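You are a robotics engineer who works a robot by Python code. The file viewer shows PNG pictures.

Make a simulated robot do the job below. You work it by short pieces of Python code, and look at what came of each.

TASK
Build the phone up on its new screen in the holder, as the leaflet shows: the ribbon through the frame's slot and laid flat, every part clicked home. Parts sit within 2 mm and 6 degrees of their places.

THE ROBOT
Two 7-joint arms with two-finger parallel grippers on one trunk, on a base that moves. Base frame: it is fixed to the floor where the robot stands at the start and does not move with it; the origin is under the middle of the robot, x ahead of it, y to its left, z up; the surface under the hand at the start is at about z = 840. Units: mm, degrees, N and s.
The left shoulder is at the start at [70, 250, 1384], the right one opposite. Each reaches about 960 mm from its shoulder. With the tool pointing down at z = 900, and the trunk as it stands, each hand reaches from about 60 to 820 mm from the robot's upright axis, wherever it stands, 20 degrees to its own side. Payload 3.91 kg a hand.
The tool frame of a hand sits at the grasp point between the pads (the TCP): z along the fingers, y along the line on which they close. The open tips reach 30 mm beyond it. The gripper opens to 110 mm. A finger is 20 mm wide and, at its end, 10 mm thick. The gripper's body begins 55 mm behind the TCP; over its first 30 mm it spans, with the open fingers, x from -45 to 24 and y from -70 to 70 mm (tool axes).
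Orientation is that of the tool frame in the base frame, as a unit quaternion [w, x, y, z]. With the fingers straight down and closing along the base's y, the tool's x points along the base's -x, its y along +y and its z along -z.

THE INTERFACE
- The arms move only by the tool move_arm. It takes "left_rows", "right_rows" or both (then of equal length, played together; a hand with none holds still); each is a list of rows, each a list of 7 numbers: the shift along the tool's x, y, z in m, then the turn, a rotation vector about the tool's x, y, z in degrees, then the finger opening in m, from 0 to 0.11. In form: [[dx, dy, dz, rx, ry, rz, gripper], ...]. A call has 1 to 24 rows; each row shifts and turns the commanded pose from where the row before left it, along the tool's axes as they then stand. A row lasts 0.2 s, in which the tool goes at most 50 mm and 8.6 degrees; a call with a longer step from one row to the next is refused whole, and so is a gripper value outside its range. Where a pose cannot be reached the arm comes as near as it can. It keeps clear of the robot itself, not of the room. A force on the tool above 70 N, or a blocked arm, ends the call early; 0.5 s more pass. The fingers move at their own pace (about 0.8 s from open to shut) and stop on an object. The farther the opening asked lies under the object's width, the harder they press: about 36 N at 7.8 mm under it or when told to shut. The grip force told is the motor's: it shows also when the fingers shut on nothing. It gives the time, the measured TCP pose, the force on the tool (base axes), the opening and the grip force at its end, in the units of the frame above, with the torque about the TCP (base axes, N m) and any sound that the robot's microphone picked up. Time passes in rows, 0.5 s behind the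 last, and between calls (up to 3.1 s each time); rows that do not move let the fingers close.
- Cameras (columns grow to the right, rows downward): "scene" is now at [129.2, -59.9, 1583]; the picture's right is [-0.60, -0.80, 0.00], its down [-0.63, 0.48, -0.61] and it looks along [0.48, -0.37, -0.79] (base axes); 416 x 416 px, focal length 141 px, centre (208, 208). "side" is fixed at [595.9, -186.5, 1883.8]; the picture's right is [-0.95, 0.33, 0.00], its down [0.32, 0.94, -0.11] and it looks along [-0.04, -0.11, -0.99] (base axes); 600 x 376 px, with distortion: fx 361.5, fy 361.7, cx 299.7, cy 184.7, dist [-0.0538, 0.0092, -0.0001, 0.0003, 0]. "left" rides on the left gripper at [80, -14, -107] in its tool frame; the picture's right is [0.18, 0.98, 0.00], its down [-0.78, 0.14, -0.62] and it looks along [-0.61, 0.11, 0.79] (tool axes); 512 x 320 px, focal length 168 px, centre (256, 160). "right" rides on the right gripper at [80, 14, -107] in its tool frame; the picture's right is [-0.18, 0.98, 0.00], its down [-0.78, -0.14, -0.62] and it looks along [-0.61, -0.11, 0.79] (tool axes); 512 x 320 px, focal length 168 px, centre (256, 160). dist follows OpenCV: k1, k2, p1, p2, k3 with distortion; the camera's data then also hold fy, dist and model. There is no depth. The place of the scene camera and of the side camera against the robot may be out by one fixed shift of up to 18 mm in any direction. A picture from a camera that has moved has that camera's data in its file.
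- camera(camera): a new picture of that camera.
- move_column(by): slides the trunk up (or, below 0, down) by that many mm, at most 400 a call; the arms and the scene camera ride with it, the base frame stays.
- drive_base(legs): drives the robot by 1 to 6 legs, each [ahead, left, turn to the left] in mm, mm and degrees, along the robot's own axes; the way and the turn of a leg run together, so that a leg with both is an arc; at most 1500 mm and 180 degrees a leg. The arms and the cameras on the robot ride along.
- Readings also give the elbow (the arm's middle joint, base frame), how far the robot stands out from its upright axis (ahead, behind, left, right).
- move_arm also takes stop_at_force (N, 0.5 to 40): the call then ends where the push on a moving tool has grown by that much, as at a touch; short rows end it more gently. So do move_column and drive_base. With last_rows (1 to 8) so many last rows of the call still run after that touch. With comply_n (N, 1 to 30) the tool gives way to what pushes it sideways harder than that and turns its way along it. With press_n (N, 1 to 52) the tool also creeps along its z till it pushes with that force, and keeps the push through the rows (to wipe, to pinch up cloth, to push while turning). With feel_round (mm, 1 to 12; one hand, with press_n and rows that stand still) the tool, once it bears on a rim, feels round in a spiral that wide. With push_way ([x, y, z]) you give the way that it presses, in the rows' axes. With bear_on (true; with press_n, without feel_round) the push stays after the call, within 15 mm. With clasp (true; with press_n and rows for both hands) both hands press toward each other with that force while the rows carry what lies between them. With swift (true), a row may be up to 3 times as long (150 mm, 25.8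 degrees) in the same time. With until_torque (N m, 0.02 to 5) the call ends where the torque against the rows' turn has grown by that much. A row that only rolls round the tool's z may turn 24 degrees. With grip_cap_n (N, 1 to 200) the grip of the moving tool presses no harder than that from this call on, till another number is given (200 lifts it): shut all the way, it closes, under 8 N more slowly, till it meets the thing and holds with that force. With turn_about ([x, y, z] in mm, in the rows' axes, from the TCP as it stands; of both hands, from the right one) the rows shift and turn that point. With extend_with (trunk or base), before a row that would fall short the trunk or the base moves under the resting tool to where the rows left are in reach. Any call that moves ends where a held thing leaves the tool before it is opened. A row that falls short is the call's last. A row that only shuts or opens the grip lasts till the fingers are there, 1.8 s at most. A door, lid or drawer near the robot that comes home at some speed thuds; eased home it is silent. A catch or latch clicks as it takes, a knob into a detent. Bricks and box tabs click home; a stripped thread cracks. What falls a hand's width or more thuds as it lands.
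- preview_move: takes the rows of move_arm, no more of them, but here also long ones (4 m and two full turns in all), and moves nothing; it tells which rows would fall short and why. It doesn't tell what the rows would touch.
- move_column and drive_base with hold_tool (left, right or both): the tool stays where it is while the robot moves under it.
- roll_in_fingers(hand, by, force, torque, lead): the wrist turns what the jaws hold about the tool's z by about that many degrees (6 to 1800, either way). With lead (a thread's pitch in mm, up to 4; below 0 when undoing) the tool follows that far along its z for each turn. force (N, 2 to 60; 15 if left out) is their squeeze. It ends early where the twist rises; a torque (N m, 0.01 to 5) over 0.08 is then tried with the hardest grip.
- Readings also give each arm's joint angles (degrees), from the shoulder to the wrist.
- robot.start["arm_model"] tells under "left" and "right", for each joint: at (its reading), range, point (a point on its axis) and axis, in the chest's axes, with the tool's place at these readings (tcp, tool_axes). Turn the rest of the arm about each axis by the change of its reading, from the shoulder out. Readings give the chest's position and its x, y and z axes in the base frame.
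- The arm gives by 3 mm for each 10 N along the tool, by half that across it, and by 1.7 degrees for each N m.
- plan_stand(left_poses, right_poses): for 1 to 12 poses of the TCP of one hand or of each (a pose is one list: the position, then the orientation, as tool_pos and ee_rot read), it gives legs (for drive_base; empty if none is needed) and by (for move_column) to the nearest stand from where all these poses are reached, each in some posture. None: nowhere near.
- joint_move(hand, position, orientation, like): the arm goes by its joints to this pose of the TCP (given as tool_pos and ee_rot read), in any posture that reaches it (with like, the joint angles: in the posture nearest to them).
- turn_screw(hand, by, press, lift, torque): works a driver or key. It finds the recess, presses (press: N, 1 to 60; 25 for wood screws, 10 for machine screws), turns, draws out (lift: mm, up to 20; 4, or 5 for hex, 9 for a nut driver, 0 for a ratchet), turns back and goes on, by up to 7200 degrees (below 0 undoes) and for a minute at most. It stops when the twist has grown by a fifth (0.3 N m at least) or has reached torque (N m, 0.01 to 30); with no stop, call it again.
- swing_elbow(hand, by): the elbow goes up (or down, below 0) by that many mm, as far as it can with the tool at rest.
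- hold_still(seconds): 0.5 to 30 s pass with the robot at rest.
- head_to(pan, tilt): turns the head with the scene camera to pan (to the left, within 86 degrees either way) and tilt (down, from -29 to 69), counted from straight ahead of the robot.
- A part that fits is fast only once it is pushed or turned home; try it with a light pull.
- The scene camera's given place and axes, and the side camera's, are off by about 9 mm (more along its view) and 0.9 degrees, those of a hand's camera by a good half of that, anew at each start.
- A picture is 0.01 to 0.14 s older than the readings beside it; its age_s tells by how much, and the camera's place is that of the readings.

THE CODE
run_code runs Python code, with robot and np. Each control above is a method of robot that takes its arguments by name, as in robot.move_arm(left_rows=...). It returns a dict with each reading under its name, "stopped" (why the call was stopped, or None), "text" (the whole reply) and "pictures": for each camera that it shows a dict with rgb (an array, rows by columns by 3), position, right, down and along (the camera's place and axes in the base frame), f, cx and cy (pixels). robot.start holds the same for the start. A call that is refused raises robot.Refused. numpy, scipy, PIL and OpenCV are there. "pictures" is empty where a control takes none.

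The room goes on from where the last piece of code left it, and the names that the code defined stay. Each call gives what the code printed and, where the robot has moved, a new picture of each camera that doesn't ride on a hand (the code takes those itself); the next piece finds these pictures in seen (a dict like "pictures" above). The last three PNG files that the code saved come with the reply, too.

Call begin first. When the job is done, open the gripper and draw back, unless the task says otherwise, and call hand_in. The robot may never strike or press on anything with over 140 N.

Request:
begin()

```text
The code runs in /workdir/runs/start0.
time_s: 0.0
left_tool_pos: [573.0, -75.7, 1107.2]
left_ee_rot: [0.0, 0.0, 1.0, 0.001]
left_ft_force: [0.0, -1.2, 0.0]
left_wrist_torque: [-0.02, 0.05, 0.02]
left_gripper_width: 109.7
left_grasp_force: 0.0
left_joint angles: [52.8, -2.2, -52.6, 83.6, 43.3, -115.4, 61.6]
left_elbow: [396.6, 217.9, 1151.6]
right_tool_pos: [379.7, -580.4, 1103.2]
right_ee_rot: [-0.001, 0.0, 1.0, 0.0]
right_ft_force: [-0.7, 0.1, -0.2]
right_wrist_torque: [-0.03, 0.01, -0.03]
right_gripper_width: 110.2
right_grasp_force: 0.0
right_joint angles: [-19.9, 59.6, 30.0, 113.4, 65.7, -106.8, 6.5]
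right_elbow: [20.6, -602.5, 1198.3]
trunk travel left (down, up): [-819.0, 121.0]
robot x, y, heading: [-0.4, -1.4, -0.0]
stands out: [628.0, 290.0, 315.0, 676.0]
chest position: [3.9, -3.5, 1383.6]
chest axes: [[1.0, 0.0, -0.0029], [0.0, 1.0, 0.0022], [0.0029, -0.0022, 1.0]]
head pan, tilt: [-37.1, 52.4]
at 0 s; pictures: scene, side
```

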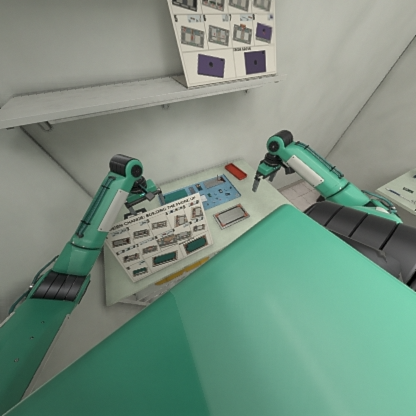

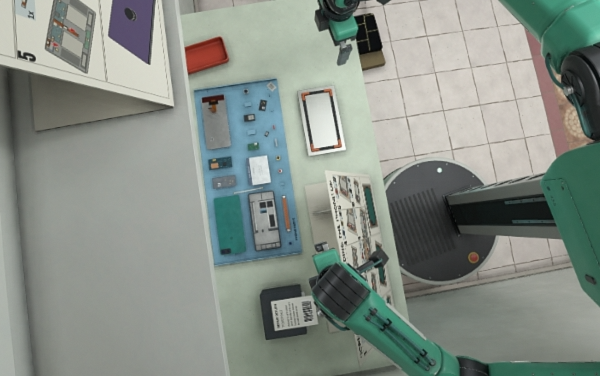

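```python
from PIL import Image
import cv2, json
print(robot.start.keys())
print(robot.start['arm_model'])
def save(p,name,s=1,crop=None):
    im=Image.fromarray(p['rgb'] if isinstance(p,dict) else p)
    if crop: im=im.crop(crop)
    if s!=1: im=im.resize((int(im.width*s),int(im.height*s)),Image.LANCZOS)
    im.save(name)
for c in ['left','right']:
    r=robot.camera(camera=c)
    p=r['pictures'][c]
    print({k:v for k,v in p.items() if k!='rgb'})
    save(p,c+'.png',2)
p=robot.start['pictures']['side']
print({k:v for k,v in p.items() if k!='rgb'})
save(p,'side.png',4,(170,20,420,376))
```

```text
dict_keys(['stopped', 'text', 'time_s', 'left_tool_pos', 'left_ee_rot', 'left_ft_force', 'left_wrist_torque', 'left_gripper_width', 'left_grasp_force', 'left_joint angles', 'left_elbow', 'right_tool_pos', 'right_ee_rot', 'right_ft_force', 'right_wrist_torque', 'right_gripper_width', 'right_grasp_force', 'right_joint angles', 'right_elbow', 'trunk travel left (down, up)', 'robot x, y, heading', 'stands out', 'chest position', 'chest axes', 'head pan, tilt', 'pictures', 'arm_model'])
{'left': {'at': [52.81, -2.19, -52.65, 83.56, 43.26, -115.42, 61.56], 'range': [[-66.0, 170.0], [-23.0, 147.0], [-147.0, 147.0], [2.0, 144.0], [-164.0, 164.0], [-115.0, 115.0], [-172.0, 172.0]], 'point': [[65.9, 177.5, 0.1], [65.9, 253.1, 0.0], [161.7, 248.3, -72.2], [391.9, 221.4, -230.6], [457.7, 128.5, -192.3], [565.5, -70.9, -83.1], [565.7, -71.1, -138.1]], 'axis': [[0.0, -1.0, 0.0022], [0.6021, 0.0018, 0.7984], [-0.7978, 0.0396, 0.6016], [-0.4971, -0.6076, -0.6194], [-0.4283, 0.7927, -0.4339], [-0.8792, -0.4765, -0.0026], [-0.0047, 0.0033, 1.0]], 'slides': [False, False, False, False, False, False, False], 'tcp': [566.4, -71.5, -273.1], 'tool_axes': [[-1.0, -0.0003, -0.0047], [-0.0003, 1.0, -0.0033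], [0.0047, -0.0033, -1.0]]}, 'right': {'at': [-19.86, 59.6, 30.04, 113.36, 65.68, -106.85, 6.54], 'range': [[-66.0, 170.0], [-23.0, 147.0], [-147.0, 147.0], [2.0, 144.0], [-164.0, 164.0], [-115.0, 115.0], [-172.0, 172.0]], 'point': [[65.9, -171.3, 0.9], [65.9, -246.9, 1.1], [45.5, -350.5, -55.9], [16.9, -597.4, -186.4], [133.8, -602.2, -159.4], [372.7, -574.5, -85.4], [373.0, -574.7, -140.4]], 'axis': [[0.0, -1.0, 0.0022], [-0.9415, 0.0008, 0.337], [-0.1705, -0.8636, -0.4745], [-0.2197, -0.4361, 0.8727], [0.9494, 0.1101, 0.294], [0.1139, -0.9935, 0.0041], [0.0048, -0.0036, -1.0]], 'slides': [False, False, False, False, False, False, False], 'tcp': [373.6, -575.2, -275.4], 'tool_axes': [[-1.0, 0.0, -0.0048], [0.0, 1.0, -0.0036], [0.0048, -0.0036, -1.0]]}}
{'position': array([ 493.2,  -90.8, 1214.1]), 'right': array([-0.1797,  0.9837,  0.0027]), 'down': array([0.7763, 0.1401, 0.6146]), 'along': array([ 0.6042,  0.1125, -0.7888]), 'f': 167.8, 'cx': 256.0, 'cy': 160.0, 'age_s': 0.049}
{'position': array([ 300.9, -564.1, 1210.8]), 'right': array([0.1777, 0.9841, 0.0021]), 'down': array([ 0.7757, -0.1414,  0.615 ]), 'along': array([ 0.6055, -0.1077, -0.7885]), 'f': 167.8, 'cx': 256.0, 'cy': 160.0, 'age_s': 0.039}
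{'position': array([ 595.9, -186.5, 1883.8]), 'right': array([-0.9454,  0.3258,  0.    ]), 'down': array([ 0.3238,  0.9395, -0.1115]), 'along': array([-0.0363, -0.1054, -0.9938]), 'f': 361.5, 'cx': 299.7, 'cy': 184.7, 'fy': 361.7, 'dist': array([-0.0538,  0.0092, -0.0001,  0.0003,  0.    ]), 'model': 'radial', 'age_s': 0.024}
at 0 s; pictures: left.png, right.png, side.png
```

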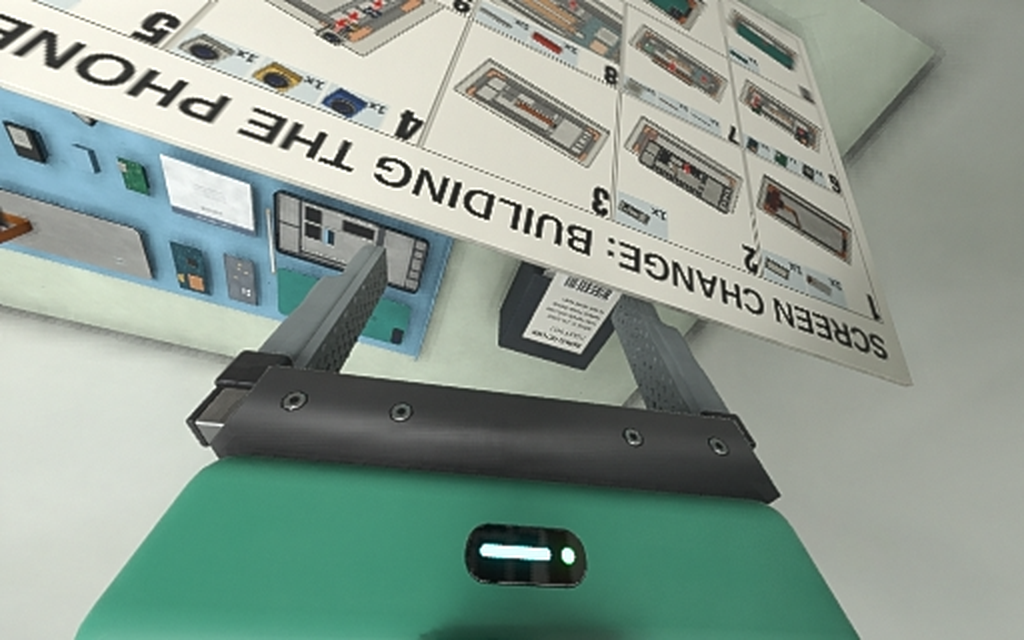

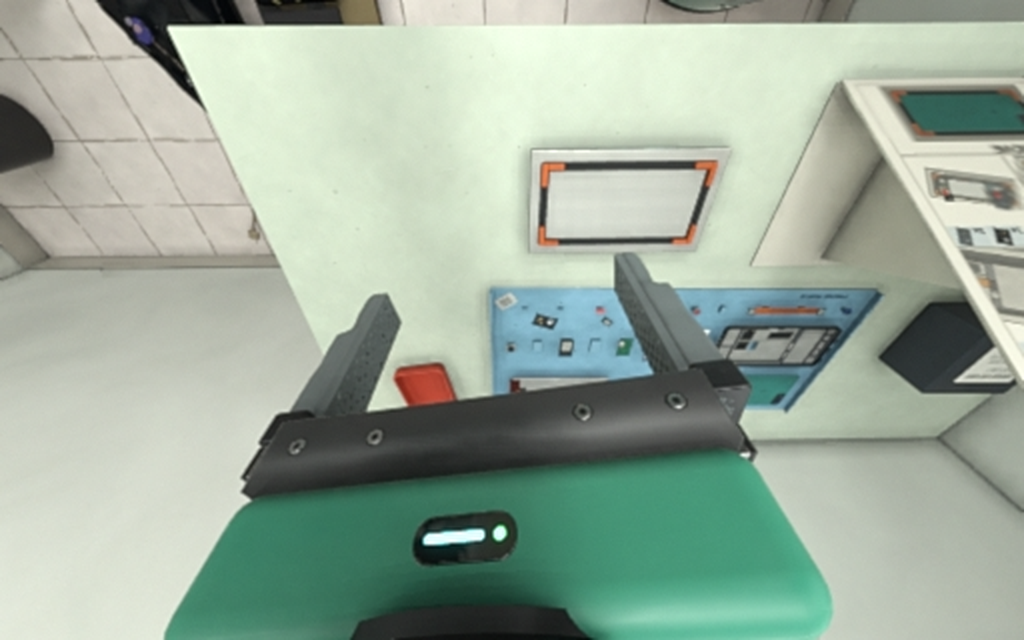

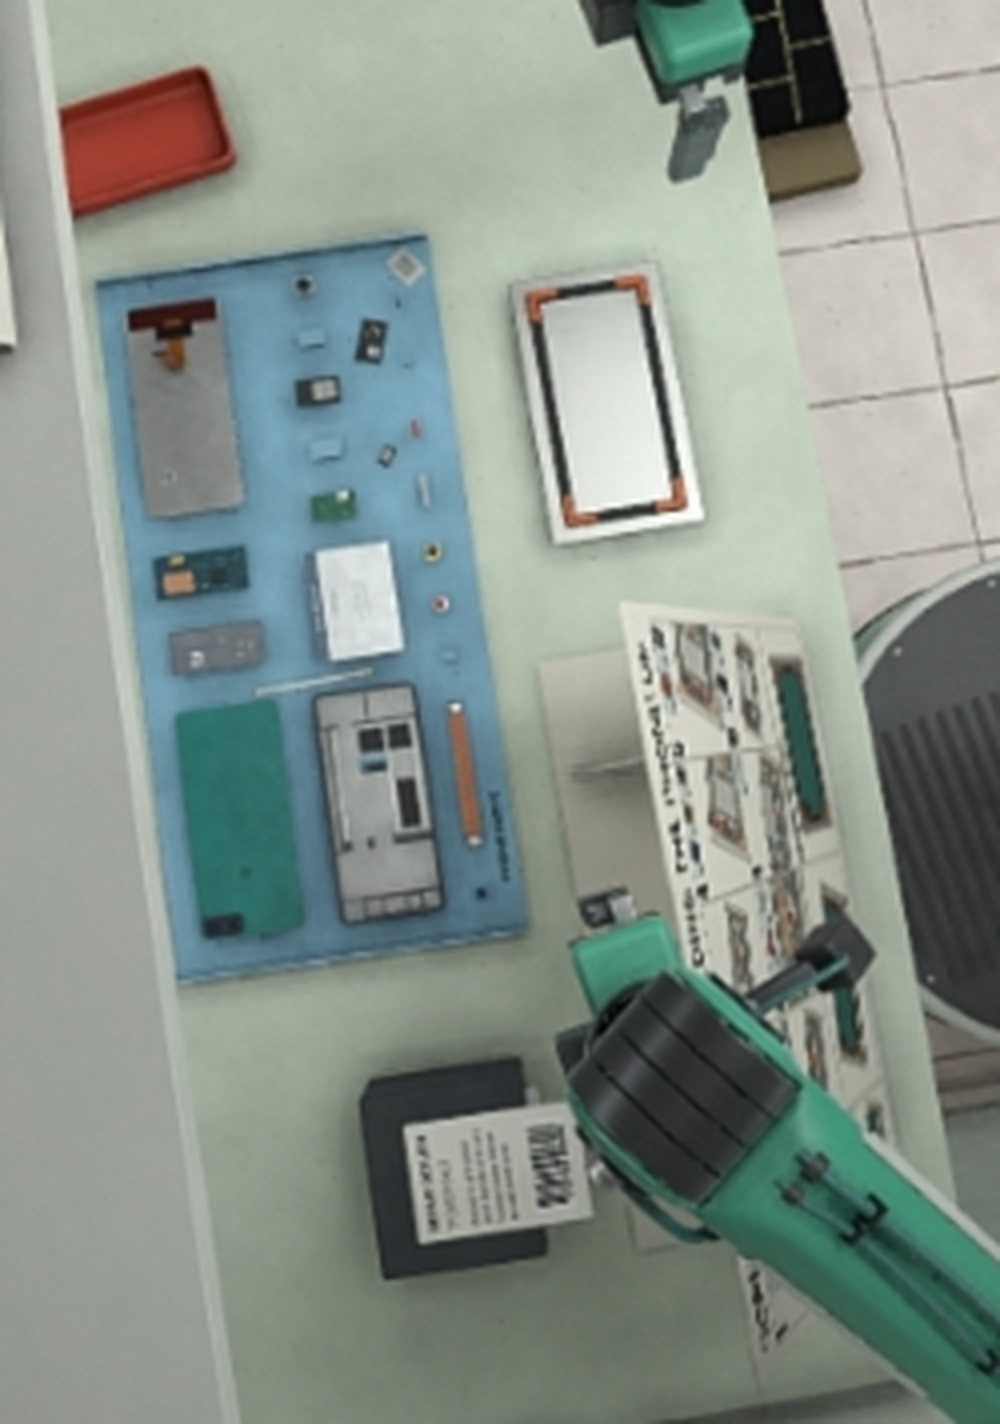

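```python
from scipy.spatial.transform import Rotation as Rot
np.set_printoptions(precision=2,suppress=True,linewidth=160)
def q2R(q): return Rot.from_quat([q[1],q[2],q[3],q[0]]).as_matrix()
def R2q(R):
    q=Rot.from_matrix(R).as_quat(); return [float(q[3]),float(q[0]),float(q[1]),float(q[2])]
def ray(p,u,v):
    if 'dist' in p and p.get('dist') is not None:
        K=np.array([[p['f'],0,p['cx']],[0,p.get('fy',p['f']),p['cy']],[0,0,1]])
        x,y=cv2.undistortPoints(np.array([[[u,v]]],float),K,np.array(p['dist'],float))[0,0]
    else:
        x=(u-p['cx'])/p['f']; y=(v-p['cy'])/p['f']
    d=np.array(p['along'])+x*np.array(p['right'])+y*np.array(p['down'])
    return np.array(p['position'],float),d/np.linalg.norm(d)
def onz(p,u,v,z):
    o,d=ray(p,u,v); return o+d*(z-o[2])/d[2]
def proj(p,P):
    P=np.atleast_2d(P)-np.array(p['position'])
    x=P@np.array(p['right']);y=P@np.array(p['down']);z=P@np.array(p['along'])
    x=x/z;y=y/z
    if 'dist' in p and p.get('dist') is not None:
        k1,k2,p1,p2,k3=p['dist']; r2=x*x+y*y; s=1+k1*r2+k2*r2*r2+k3*r2**3
        x,y=x*s+2*p1*x*y+p2*(r2+2*x*x), y*s+p1*(r2+2*y*y)+2*p2*x*y
    return np.c_[p['cx']+p['f']*x,p['cy']+p.get('fy',p['f'])*y]
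def tri(rays):
    A=np.zeros((3,3));b=np.zeros(3)
    for o,d in rays:
        M=np.eye(3)-np.outer(d,d);A+=M;b+=M@o
    P=np.linalg.solve(A,b)
    return P,[float(np.linalg.norm(np.cross(P-o,d))) for o,d in rays]
S0=robot.start['pictures']['side']
for n,(u,v) in dict(holder_a=(298,91),holder_b=(334,86),holder_c=(346,150),holder_d=(309,156),mat_a=(194,91),mat_b=(277,79),mat_c=(302,253),mat_d=(214,266),edge1=(364,70),edge2=(405,300),leafbase=(305,185),leafbase2=(329,333)).items():
    print(n,onz(S0,u,v,840))
r=robot.head_to(pan=0,tilt=55)
r=robot.camera(camera='scene');p=r['pictures']['scene'];save(p,'scene.png',3)
print({k:v for k,v in p.items() if k!='rgb'})
```

```text
holder_a [ 470.41 -566.44  840.  ]
holder_b [ 362.8  -546.09  840.  ]
holder_c [ 395.62 -349.87  840.  ]
holder_d [ 504.41 -368.34  840.  ]
mat_a [ 766.75 -670.01  840.  ]
mat_b [ 518.03 -622.91  840.  ]
mat_c [ 615.39 -109.95  840.  ]
mat_d [ 864.68 -156.46  840.  ]
edge1 [ 259.33 -564.54  840.  ]
edge2 [382.92 110.4  840.  ]
leafbase [ 543.5  -291.36  840.  ]
leafbase2 [616.4  124.73 840.  ]
{'position': array([ 144.4,   -3.8, 1578.9]), 'right': array([-0., -1., -0.]), 'down': array([-0.82,  0.  , -0.57]), 'along': array([ 0.57,  0.  , -0.82]), 'f': 140.9, 'cx': 208.0, 'cy': 208.0, 'age_s': 0.049}
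at 1 s; pictures: scene, side, scene.png
```

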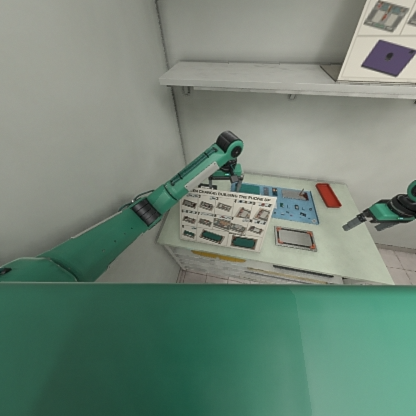

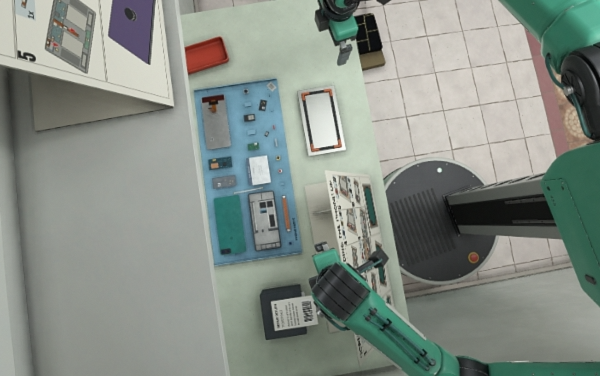

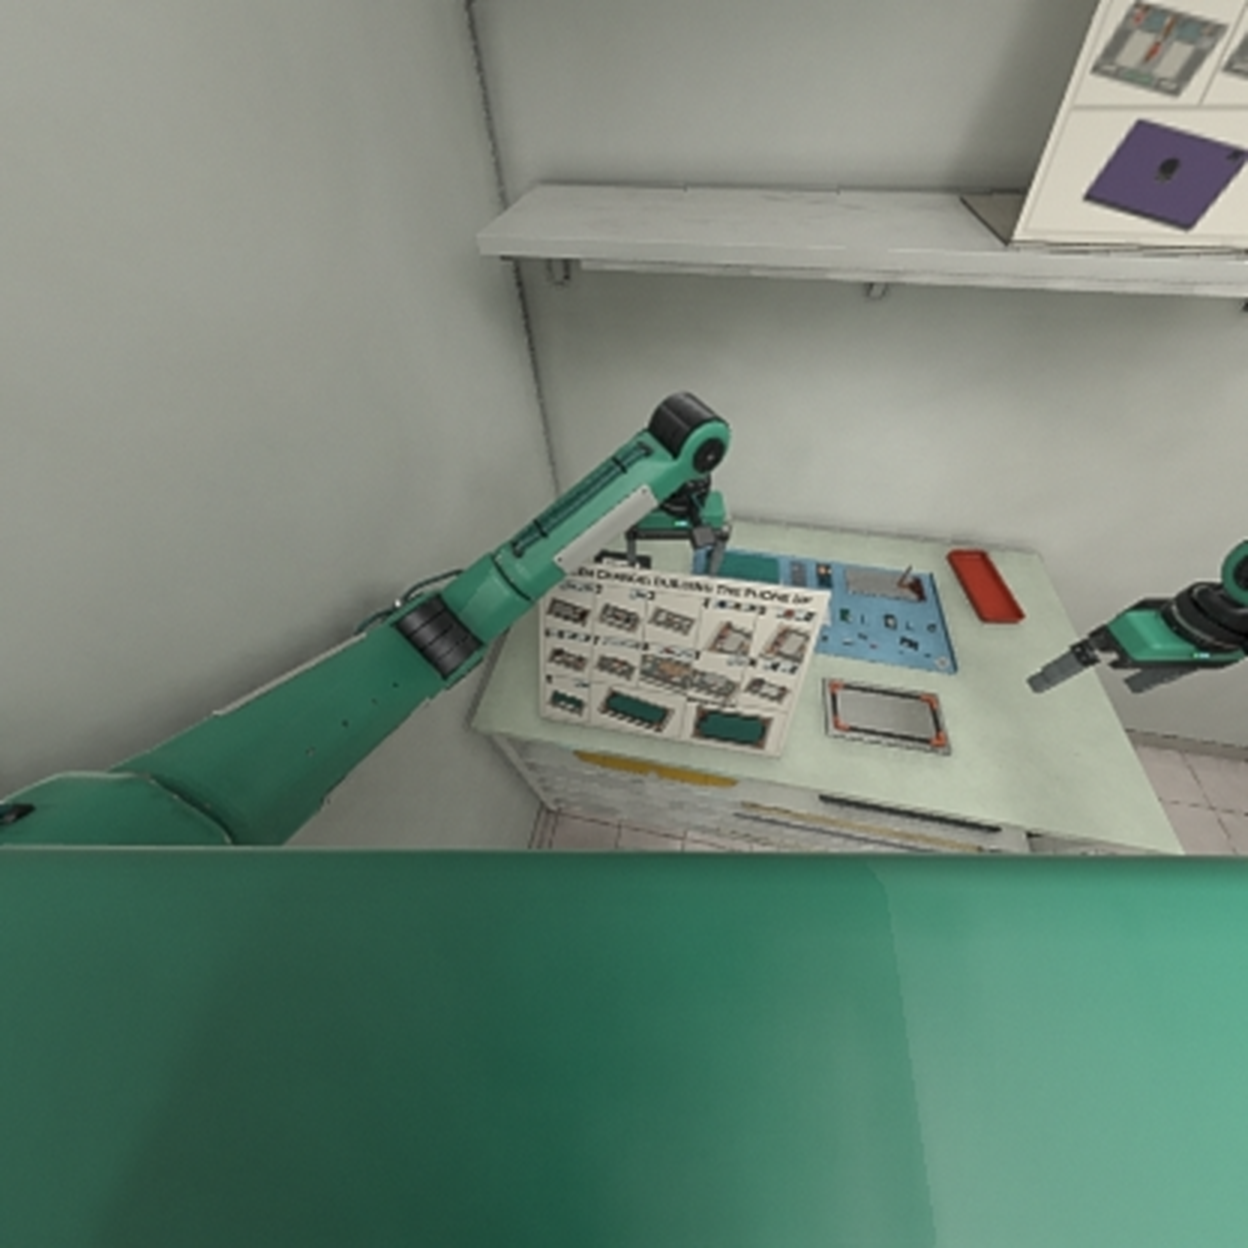

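```python
Sc=p
def T2(a,b): return tri([ray(Sc,a[0]/3,a[1]/3),ray(S0,*b)])
print('leaf TR',T2((829,591),(170+622/4,20+602/4)))
print('leaf BR',T2((780,756),(170+800/4,20+620/4)))
for n,(u,v) in dict(BL=(541,718),BR=(780,756),tableNL=(468,727),tableFR=(1038,553),tableNR=(1183,852),holderNL=(825,735),holderNR=(950,752),holderFL=(824,677),holderFR=(940,692)).items():
    print(n,onz(Sc,u/3,v/3,840))
print('shelf leaflet corner',T2((1010,242),(173,106)))
L=robot.camera(camera='left')['pictures']['left']
print('leaf TL',tri([ray(L,911/2,384/2),ray(S0,170+765/4,20+1395/4)]))
print(robot.plan_stand.__doc__)
```

```text
leaf TR (array([ 506.67, -278.51, 1134.99]), [2.1630600525049095, 2.163060052505089])
leaf BR (array([ 363.17, -256.71,  883.91]), [2.773716536824707, 2.7737165368247196])
BL [447.33 150.14 840.  ]
BR [ 375.75 -275.41  840.  ]
tableNL [430.5  281.32 840.  ]
tableFR [ 861.34 -998.84  840.  ]
tableNR [ 225.4  -865.67  840.  ]
holderNL [ 413.23 -364.32  840.  ]
holderNR [ 381.76 -575.13  840.  ]
holderFL [ 529.94 -394.35  840.  ]
holderFR [ 497.01 -607.04  840.  ]
shelf leaflet corner (array([ 695.37, -382.86, 1448.96]), [5.192298520187861, 5.192298520187602])
leaf TL (array([ 578.09,  133.58, 1102.92]), [7.179943411601965, 7.179943411601809])
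None
at 1 s; pictures: none, as the robot has not moved
```

```python
ST={'r':r}
GR={'left':0.11,'right':0.11}
def upd(r):
    if 'left_tool_pos' in r: ST['r']=r
    return r
def pose(h):
    r=ST['r']; return np.array(r[h+'_tool_pos'],float),q2R(r[h+'_ee_rot'])
def mkrows(P0,R0,P1,R1,g,step=40,astep=7.5,nmin=1):
    dv=Rot.from_matrix(R0.T@R1).as_rotvec()
    n=max(nmin,int(np.ceil(np.linalg.norm(P1-P0)/step)),int(np.ceil(np.degrees(np.linalg.norm(dv))/astep)))
    rows=[];Rc=R0
    for i in range(n):
        d=Rc.T@(P1-P0)/n/1000
        rows.append([*map(float,d),*map(float,np.degrees(dv/n)),float(g)])
        Rc=Rc@Rot.from_rotvec(dv/n).as_matrix()
    return rows
def brief(r,h):
    print(h,'pos',r[h+'_tool_pos'],'F',r[h+'_ft_force'],'T',r[h+'_wrist_torque'],'w',r[h+'_gripper_width'],'gf',r[h+'_grasp_force'],'stop',r['stopped'])
def goto(h,P=None,R=None,g=None,step=40,astep=7.5,nmin=1,quiet=False,**kw):
    P0,R0=pose(h)
    P=P0 if P is None else np.array(P,float); R=R0 if R is None else R
    if g is not None: GR[h]=g/1000
    rows=mkrows(P0,R0,P,R,GR[h],step,astep,nmin)
    for i in range(0,len(rows),24):
        r=upd(robot.move_arm(**{h+'_rows':rows[i:i+24]},**kw))
        if r['stopped']: break
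    if not quiet: brief(r,h)
    return r
def cam(c):
    r=upd(robot.camera(camera=c)); return r['pictures'][c]
P,R=pose('left')
r=goto('left',P+[0,0,70])
print(r['text'])
ims=[]
for pan in (86,-86):
    upd(robot.head_to(pan=pan,tilt=45)); ims.append(cam('scene')['rgb'])
save(np.hstack(ims),'a.png',1.8)
upd(robot.head_to(pan=-20,tilt=50))
print(robot.camera(camera='side').keys())
```

```text
Traceback (most recent call last):
  File "code4", line 32, in <module>
    P,R=pose('left')
        ~~~~^^^^^^^^
  File "code4", line 8, in pose
    r=ST['r']; return np.array(r[h+'_tool_pos'],float),q2R(r[h+'_ee_rot'])
                               ~^^^^^^^^^^^^^^^
KeyError: 'left_tool_pos'
at 1 s; pictures: none, as the robot has not moved
```

```python
upd(robot.hold_still(seconds=0.5))
P,R=pose('left')
r=goto('left',P+[0,0,70])
print(r['text'])
ims=[]
for pan in (86,-86):
    upd(robot.head_to(pan=pan,tilt=45)); ims.append(cam('scene')['rgb'])
save(np.hstack(ims),'a.png',1.8)
upd(robot.head_to(pan=-20,tilt=50))
print(r['pictures'].keys())
```

```text
left pos [572.0, -78.1, 1122.6] F [0.2, -0.1, 0.3] T [-0.01, 0.01, 0.04] w 109.7 gf 0.0 stop stopped in row 2 (left hand): the arm was blocked; the commanded pose is now the measured one
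time_s: 2.8
left_tool_pos: [572.0, -78.1, 1122.6]
left_ee_rot: [0.0, 0.0, 1.0, 0.001]
left_ft_force: [0.2, -0.1, 0.3]
left_wrist_torque: [-0.01, 0.01, 0.04]
left_gripper_width: 109.7
left_grasp_force: 0.0
left_joint angles: [55.6, -1.5, -54.4, 84.0, 47.1, -115.5, 64.0]
left_elbow: [404.3, 220.7, 1168.8]
right_tool_pos: [379.9, -580.3, 1103.5]
right_ee_rot: [-0.001, 0.0, 1.0, 0.001]
right_ft_force: [1.3, -0.3, -0.3]
right_wrist_torque: [0.02, -0.02, -0.01]
right_gripper_width: 110.2
right_grasp_force: 0.1
right_joint angles: [-19.8, 59.7, 30.0, 113.3, 65.8, -106.9, 6.6]
right_elbow: [20.8, -601.3, 1195.6]
left joints allow a turn about the tool's z of: [240.0, -100.0]
the left forearm leant on something, up to 27 N
trunk travel left (down, up): [-819.0, 121.0]
robot x, y, heading: [-0.4, -1.3, -0.0]
stands out: [626.0, 290.0, 316.0, 676.0]
chest position: [3.8, -3.4, 1383.5]
chest axes: [[1.0, 0.0002, -0.0029], [-0.0002, 1.0, 0.0022], [0.0029, -0.0022, 1.0]]
head pan, tilt: [-0.1, 55.0]
stops so far: 1
stopped in row 2 (left hand): the arm was blocked; the commanded pose is now the measured one
dict_keys([])
at 10 s; pictures: scene, side, a.png
```

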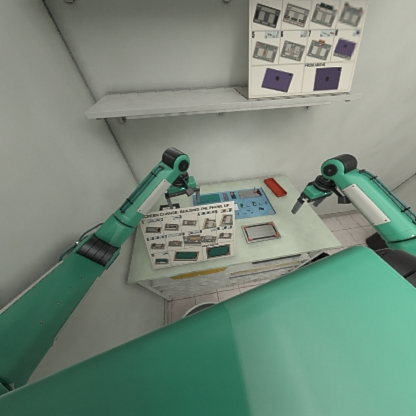

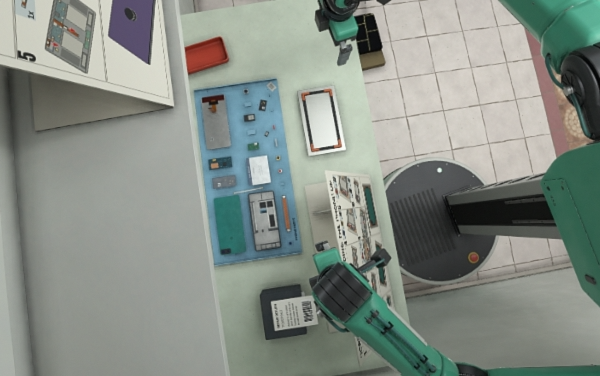

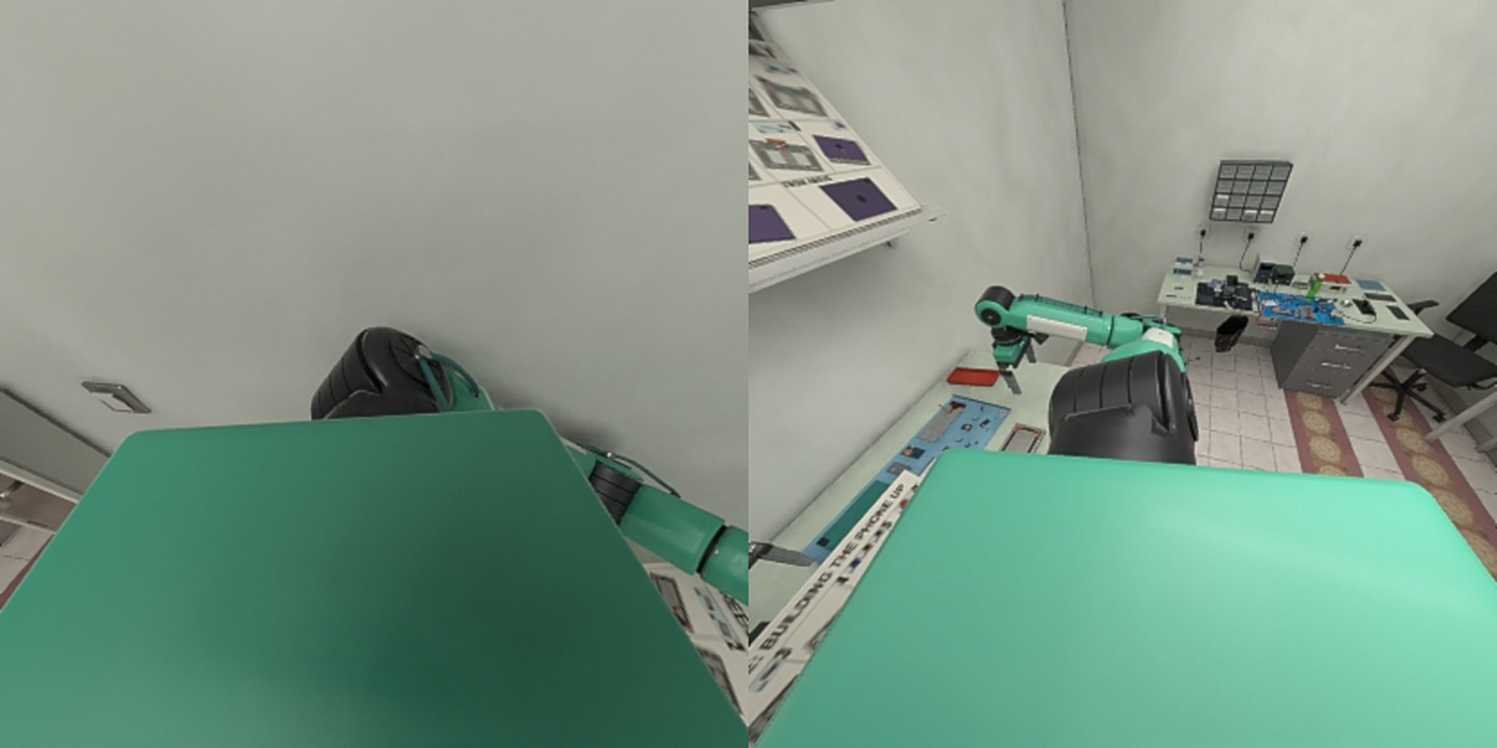

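```python
r=upd(robot.drive_base(legs=[[2,-35,0]],stop_at_force=5)); print(r['text'])
if not r['stopped']:
    r=upd(robot.move_column(by=90)); print(r['text'])
```

```text
time_s: 10.8
left_tool_pos: [573.5, -114.2, 1122.5]
left_ee_rot: [0.0, 0.0, 1.0, 0.001]
left_ft_force: [-0.3, 0.2, -0.1]
left_wrist_torque: [-0.01, 0.01, 0.01]
left_gripper_width: 109.7
left_grasp_force: 0.0
left_joint angles: [55.5, -1.5, -54.4, 84.1, 47.1, -115.5, 64.0]
left_elbow: [405.9, 189.7, 1168.2]
right_tool_pos: [381.6, -616.0, 1103.1]
right_ee_rot: [-0.001, 0.0, 1.0, 0.001]
right_ft_force: [-0.2, 0.2, -0.3]
right_wrist_torque: [0.0, -0.01, 0.01]
right_gripper_width: 110.2
right_grasp_force: 0.1
right_joint angles: [-19.9, 59.6, 30.1, 113.5, 65.7, -107.0, 6.7]
right_elbow: [23.4, -633.4, 1198.8]
trunk travel left (down, up): [-819.0, 121.0]
robot x, y, heading: [-1.4, -35.9, -0.0]
stands out: [625.0, 290.0, 315.0, 677.0]
chest position: [6.1, -38.4, 1383.9]
chest axes: [[1.0, 0.0001, -0.0027], [-0.0001, 1.0, 0.0029], [0.0027, -0.0029, 1.0]]
head pan, tilt: [-19.9, 49.9]
stops so far: 1
time_s: 12.5
left_tool_pos: [574.2, -114.1, 1212.2]
left_ee_rot: [0.0, 0.0, 1.0, 0.002]
left_ft_force: [0.1, -0.2, 0.2]
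left_wrist_torque: [0.0, -0.03, 0.0]
left_gripper_width: 109.7
left_grasp_force: 0.0
left_joint angles: [55.6, -1.6, -54.4, 84.0, 47.2, -115.6, 64.1]
left_elbow: [406.1, 185.8, 1260.2]
right_tool_pos: [382.4, -615.2, 1192.2]
right_ee_rot: [-0.002, 0.0, 1.0, 0.001]
right_ft_force: [0.1, -0.3, 0.4]
right_wrist_torque: [0.02, -0.01, 0.01]
right_gripper_width: 110.2
right_grasp_force: 0.0
right_joint angles: [-19.9, 59.6, 30.1, 113.4, 65.8, -107.0, 6.6]
right_elbow: [24.8, -634.2, 1285.2]
trunk travel left (down, up): [-909.0, 31.0]
robot x, y, heading: [-1.5, -35.6, -0.0]
stands out: [626.0, 290.0, 315.0, 676.0]
chest position: [6.3, -38.4, 1473.2]
chest axes: [[1.0, 0.0, -0.0031], [0.0, 1.0, 0.0023], [0.0031, -0.0023, 1.0]]
head pan, tilt: [-19.9, 49.9]
stops so far: 1
at 12 s; pictures: scene, side
```

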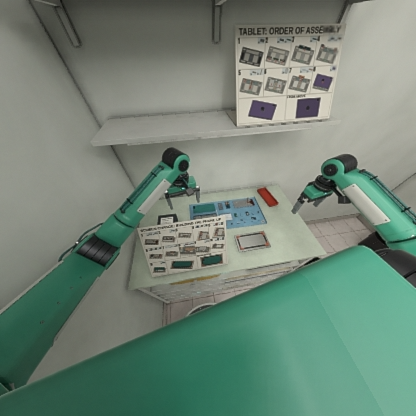

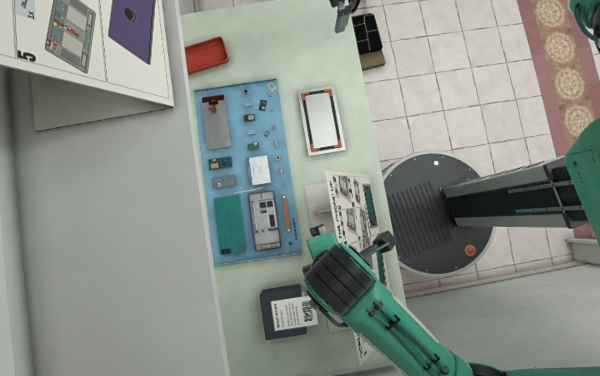

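```python
r=upd(robot.drive_base(legs=[[-250,-230,0],[0,0,-10.5]])); print(r['text'])
upd(robot.head_to(pan=0,tilt=45))
TH=np.radians(-10.5)
RT=Rot.from_rotvec([0,0,TH]).as_matrix()
def B(u,v=None,z=None):
    return RT@(np.array(u,float) if v is None else np.array([u,v,z],float))
def U(P): return RT.T@np.array(P,float)
RD=np.diag([-1.,1,-1])
def Rz(a): return Rot.from_rotvec([0,0,np.radians(a)]).as_matrix()
def Ry(a): return Rot.from_rotvec([0,np.radians(a),0]).as_matrix()
def Rx(a): return Rot.from_rotvec([np.radians(a),0,0]).as_matrix()
def ori(yaw=0,pitch=0,roll=0):
    # pitch>0: fingers point forward (away from camera side); roll>0: fingers point to the left
    return RT@Rz(yaw)@Ry(-pitch)@Rx(roll)@RD
print(U(pose('left')[0]),U(pose('right')[0]))
print(U([506.67, -278.51, 1134.99]),U([363.17, -256.71,  883.91]),U([578.09,  133.58, 1102.92]))
```

```text
time_s: 15.9
left_tool_pos: [298.5, -448.6, 1212.7]
left_ee_rot: [-0.001, 0.09, 0.996, 0.002]
left_ft_force: [0.0, 0.0, 0.2]
left_wrist_torque: [0.0, 0.01, 0.0]
left_gripper_width: 109.7
left_grasp_force: 0.0
left_joint angles: [55.7, -1.6, -54.4, 84.1, 47.2, -115.6, 64.1]
left_elbow: [190.4, -122.2, 1254.8]
right_tool_pos: [19.4, -906.8, 1192.1]
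right_ee_rot: [-0.001, 0.09, 0.996, 0.002]
right_ft_force: [0.3, 0.1, -0.3]
right_wrist_torque: [-0.02, 0.0, 0.02]
right_gripper_width: 110.2
right_grasp_force: 0.0
right_joint angles: [-19.9, 59.5, 30.2, 113.4, 65.8, -107.0, 6.5]
right_elbow: [-335.0, -860.9, 1288.0]
trunk travel left (down, up): [-908.0, 32.0]
robot x, y, heading: [-248.2, -269.7, -10.0]
stands out: [625.0, 290.0, 314.0, 677.0]
chest position: [-247.5, -272.8, 1472.6]
chest axes: [[0.9838, -0.179, -0.0024], [0.179, 0.9838, 0.003], [0.0018, -0.0034, 1.0]]
head pan, tilt: [-19.9, 49.9]
stops so far: 1
[ 374.89 -385.84 1213.3 ] [ 185.34 -886.98 1193.2 ]
[ 548.94 -181.51 1134.99] [ 403.87 -186.23  883.91] [ 544.07  236.69 1102.92]
at 17 s; pictures: scene, side
```

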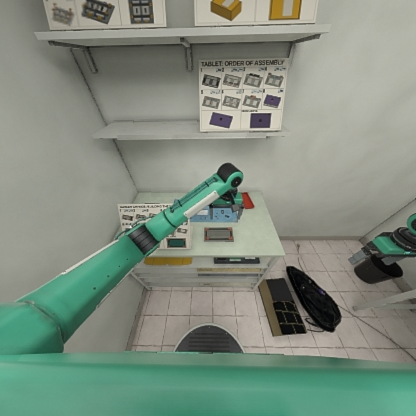

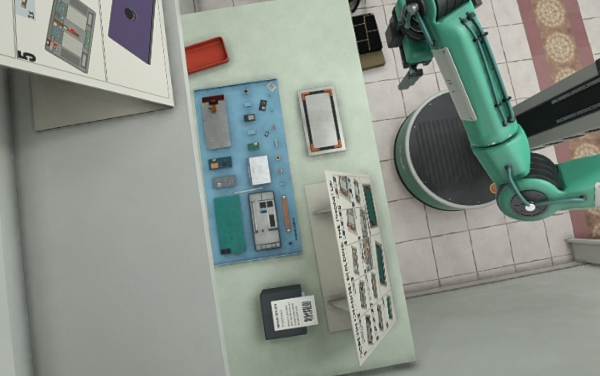

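```python
CAMO={'left':np.array([80,-14,-107.]),'right':np.array([80,14,-107.])}
def prev(h,P,R):
    P0,R0=pose(h); rows=mkrows(P0,R0,np.array(P,float),R,GR[h],step=60,astep=10)[:24]
    r=robot.preview_move(**{h+'_rows':rows}); print(r['text']); return r
r=upd(robot.move_column(by=-150))
nL=np.array([-0.866,0,0.5]); cL=np.array([465,27,985.])
R=ori(0,45)
C=B(cL+nL*260+[0,-60,0]); P=C-R@CAMO['left']
print(U(P),U(pose('left')[0]))
prev('left',B(300,-300,1100),ori(0,30))
prev('left',P,R)
```

```text
[ 372.07  -19.   1095.91] [ 374.44 -383.38 1064.2 ]
every row is in reach
every row is in reach
at 19 s; pictures: scene, side
```

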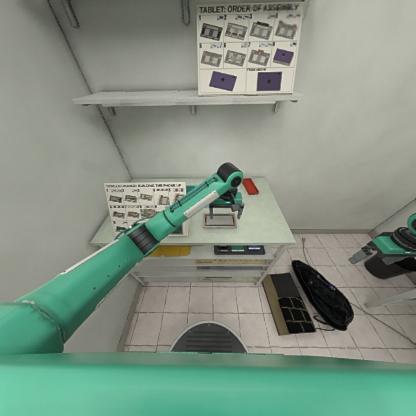

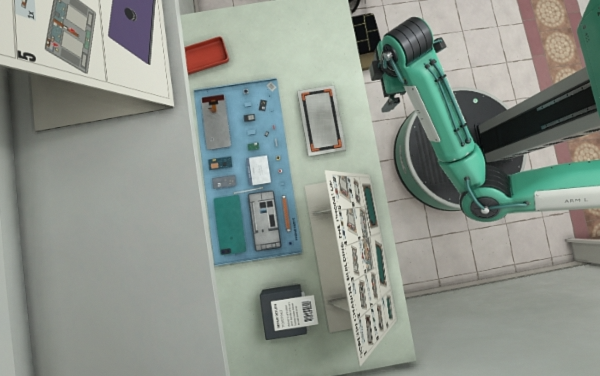

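```python
def elb(h='left'): print('elbow',U(ST['r'][h+'_elbow']),ST['r'][h+'_joint angles'])
r=goto('left',B(360,-300,1096),ori(0,45));elb()
r=goto('left',B(365,-150,1096),ori(0,45));elb()
if U(ST['r']['left_elbow'])[1]<200:
    r=goto('left',P,R);elb()
p=cam('left'); save(np.rot90(p['rgb'],2).copy(),'a.png',3)
LV=[p]
```

```text
left pos [299.2, -361.4, 1096.7] F [0.0, 0.1, 0.5] T [0.02, 0.02, -0.03] w 109.7 gf 0.1 stop None
elbow [ 212.21   60.59 1148.1 ] [61.6, 19.9, -76.2, 117.4, 21.3, -101.2, 80.3]
left pos [330.0, -212.4, 1094.4] F [-0.5, 0.1, -0.5] T [-0.02, -0.04, 0.02] w 109.7 gf 0.1 stop None
elbow [ 135.09  205.05 1171.5 ] [58.8, 43.8, -71.5, 127.7, 25.9, -88.7, 74.8]
at 24 s; pictures: scene, side, a.png
```

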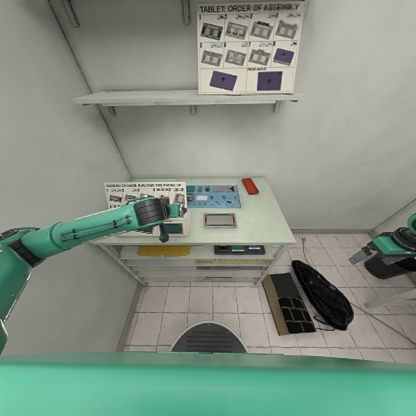

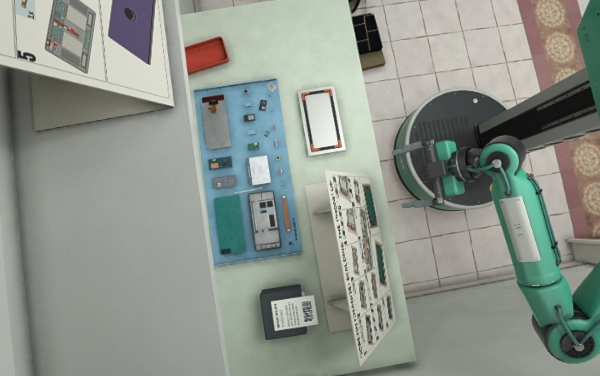

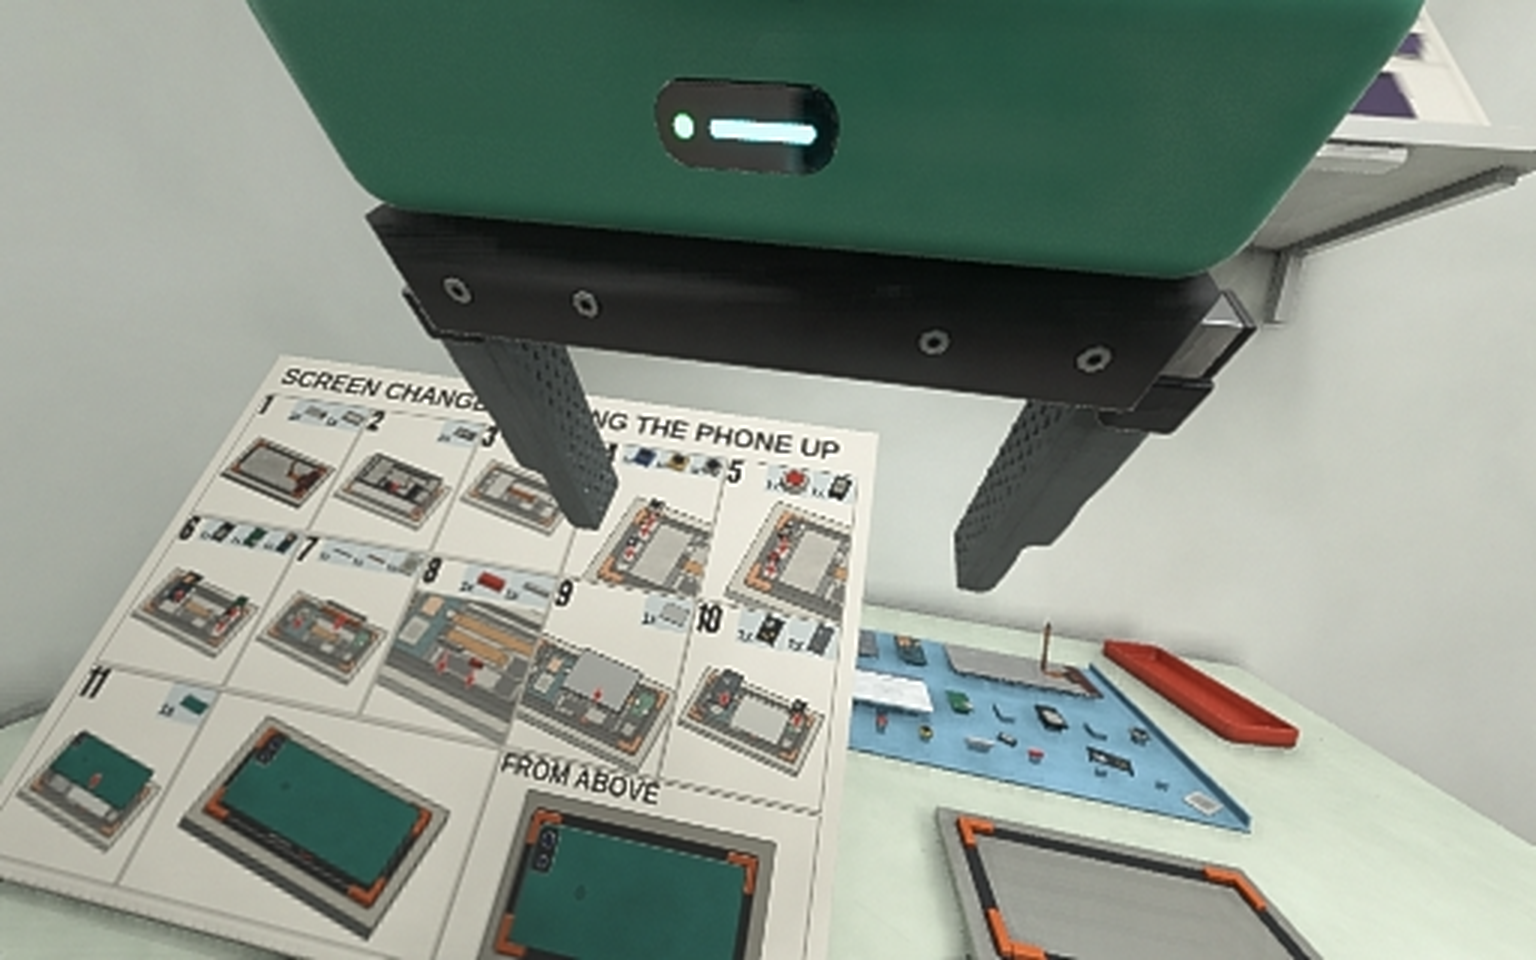

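```python
S1=seen['side']
def rr(p,x,y,s=3): return ray(p,512-x/s,320-y/s)
for n,a,b in [('TL',(279,356),(361,367)),('TR',(878,433),(325,170.5))]:
    Pq,e=tri([rr(p,*a),ray(S1,*b)]);print(n,U(Pq),e)
Pq,e=tri([rr(p,279,356),ray(L,911/2,384/2)]);print('TL',U(Pq),e)
print(U(onz(S1,369.5,175,845)),U(onz(S1,397,318,845)))
r=upd(robot.swing_elbow(hand='left',by=-120));elb();print(r['text'])
```

```text
TL [ 541.94  228.39 1113.04] [4.786146422421068, 4.786146422421274]
TR [ 548.14 -186.84 1112.13] [4.03529356685984, 4.0352935668597425]
TL [ 546.46  223.39 1109.45] [2.973779755310595, 2.9737797553108343]
[ 397.91 -188.03  845.  ] [388.43 222.46 845.  ]
elbow [  84.93  143.17 1051.5 ] [35.4, 32.1, -44.0, 127.6, 15.2, -96.7, 52.9]
time_s: 24.9
left_tool_pos: [330.2, -212.6, 1094.1]
left_ee_rot: [0.381, 0.085, 0.92, -0.038]
left_ft_force: [-0.4, -0.7, 0.6]
left_wrist_torque: [0.03, -0.02, 0.0]
left_gripper_width: 109.7
left_grasp_force: 0.0
left_joint angles: [35.4, 32.1, -44.0, 127.6, 15.2, -96.7, 52.9]
left_elbow: [109.6, 125.3, 1051.5]
right_tool_pos: [20.0, -906.0, 1042.0]
right_ee_rot: [-0.001, 0.09, 0.996, 0.001]
right_ft_force: [-0.4, -0.1, 0.0]
right_wrist_torque: [-0.03, -0.02, 0.01]
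right_gripper_width: 110.2
right_grasp_force: 0.1
right_joint angles: [-19.8, 59.5, 30.1, 113.1, 65.7, -106.9, 6.3]
right_elbow: [-339.3, -864.5, 1131.1]
trunk travel left (down, up): [-758.0, 182.0]
robot x, y, heading: [-248.2, -269.6, -10.0]
stands out: [590.0, 290.0, 533.0, 675.0]
chest position: [-245.8, -270.0, 1323.3]
chest axes: [[0.9839, -0.1785, -0.0024], [0.1785, 0.9839, 0.0013], [0.0021, -0.0017, 1.0]]
head pan, tilt: [-0.1, 45.0]
stops so far: 1
at 25 s; pictures: scene, side
```

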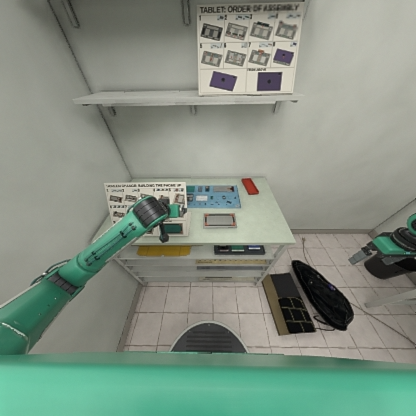

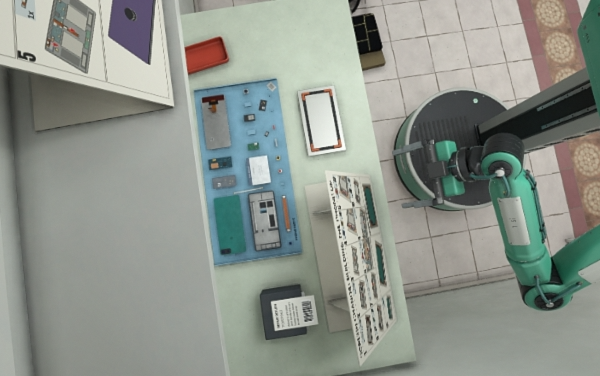

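```python
LO=np.array([546,225,1111.]); LA=np.array([0,-1,0.]); LB=np.array([-0.5,0,-0.866])
def leafP(a,b): return LO+a*LA+b*LB
def rect(p,O,A,Bv,a0,a1,b0,b1,s=3,interp=cv2.INTER_CUBIC):
    aa,bb=np.meshgrid(np.arange(a0,a1,1/s),np.arange(b0,b1,1/s))
    Pw=(O+aa[...,None]*A+bb[...,None]*Bv).reshape(-1,3)@RT.T
    uv=proj(p,Pw).reshape(*aa.shape,2).astype(np.float32)-0.5
    dep=((Pw-p['position'])@p['along']).reshape(aa.shape)
    uv[dep<1]=-100
    return cv2.remap(p['rgb'],uv[...,0],uv[...,1],interp,borderValue=(0,0,0))
TP=np.array([[x,y,30] for x in(-10,10) for y in (-12,12)]+[[x,y,z] for x in(-45,24) for y in(-85,85) for z in (-55,-140)]+[[x,y,z] for x in(60,110) for y in(-45,20) for z in (-90,-135)],float)
def leafpose(a,b,R,px=(256,60),margin=25,h='left'):
    n=B(nL); tp=TP@R.T; co=R@CAMO[h]
    D=(co@n-(tp@n).min())+margin
    al=np.array([-0.61,0.11,0.79]);ri=np.array([0.18,0.98,0]);do=np.array([-0.78,0.14,-0.62])
    d=R@(al+(px[0]-256)/168*ri+(px[1]-160)/168*do)
    C=B(leafP(a,b))-d*D/(-d@n)
    P=C-co
    W=(tp+P)@RT
    return P,D,W[:,2].min(),W[:,1].max()
def safe_go(h,P,R,vmax=215,**kw):
    P0,R0=pose(h); n=int(np.ceil(max(np.linalg.norm(P-P0)/60,np.degrees(Rot.from_matrix(R0.T@R).magnitude())/15,1)))
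    dv=Rot.from_matrix(R0.T@R).as_rotvec()
    for i in range(1,n+1):
        r=goto(h,P0+(P-P0)*i/n,R0@Rot.from_rotvec(dv*i/n).as_matrix(),quiet=True,**kw)
        if r['stopped']: print(r['text']); raise Exception('stopped')
        e=U(r[h+'_elbow'])
        if e[1]>vmax:
            r=upd(robot.swing_elbow(hand=h,by=-60)); e=U(r[h+'_elbow'])
            if e[1]>vmax+15: raise Exception('elbow %s'%e)
    P1,R1=pose(h)
    print('at',U(P1),'err',np.linalg.norm(P1-P).round(1),np.degrees(Rot.from_matrix(R1.T@R).magnitude()).round(1),'elbow',U(r[h+'_elbow']))
R=ori(0,65)
goto('left',R=R,g=0)
out=[]
for a,b in [(310,120),(210,120)]:
    P,D,zmin,vmax=leafpose(a,b,R,margin=35);print(U(P),D,zmin,vmax)
    safe_go('left',P,R)
    p=cam('left');LV.append(p)
    out.append(rect(p,LO,LA,LB,0,420,0,310,3))
save(out[0],'a.png');save(out[1],'b.png');save(np.rot90(p['rgb'],2).copy(),'c.png',2)
```

```text
left pos [330.0, -212.0, 1094.4] F [0.8, 0.0, 0.4] T [0.0, 0.0, -0.03] w 0.0 gf 28.1 stop None
[ 455.74  -74.86 1086.18] 165.37386587927858 1024.519713830275 10.13807253227048
at [ 453.8   -73.53 1086.1 ] err 2.4 0.3 elbow [  46.85  199.38 1068.8 ]
[ 455.74   25.14 1086.18] 165.37386587927858 1024.519713830275 110.1380725322705
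at [ 454.67   25.48 1086.6 ] err 1.2 0.5 elbow [-24.89 146.92 994.  ]
at 31 s; pictures: scene, side, a.png, b.png, c.png
```

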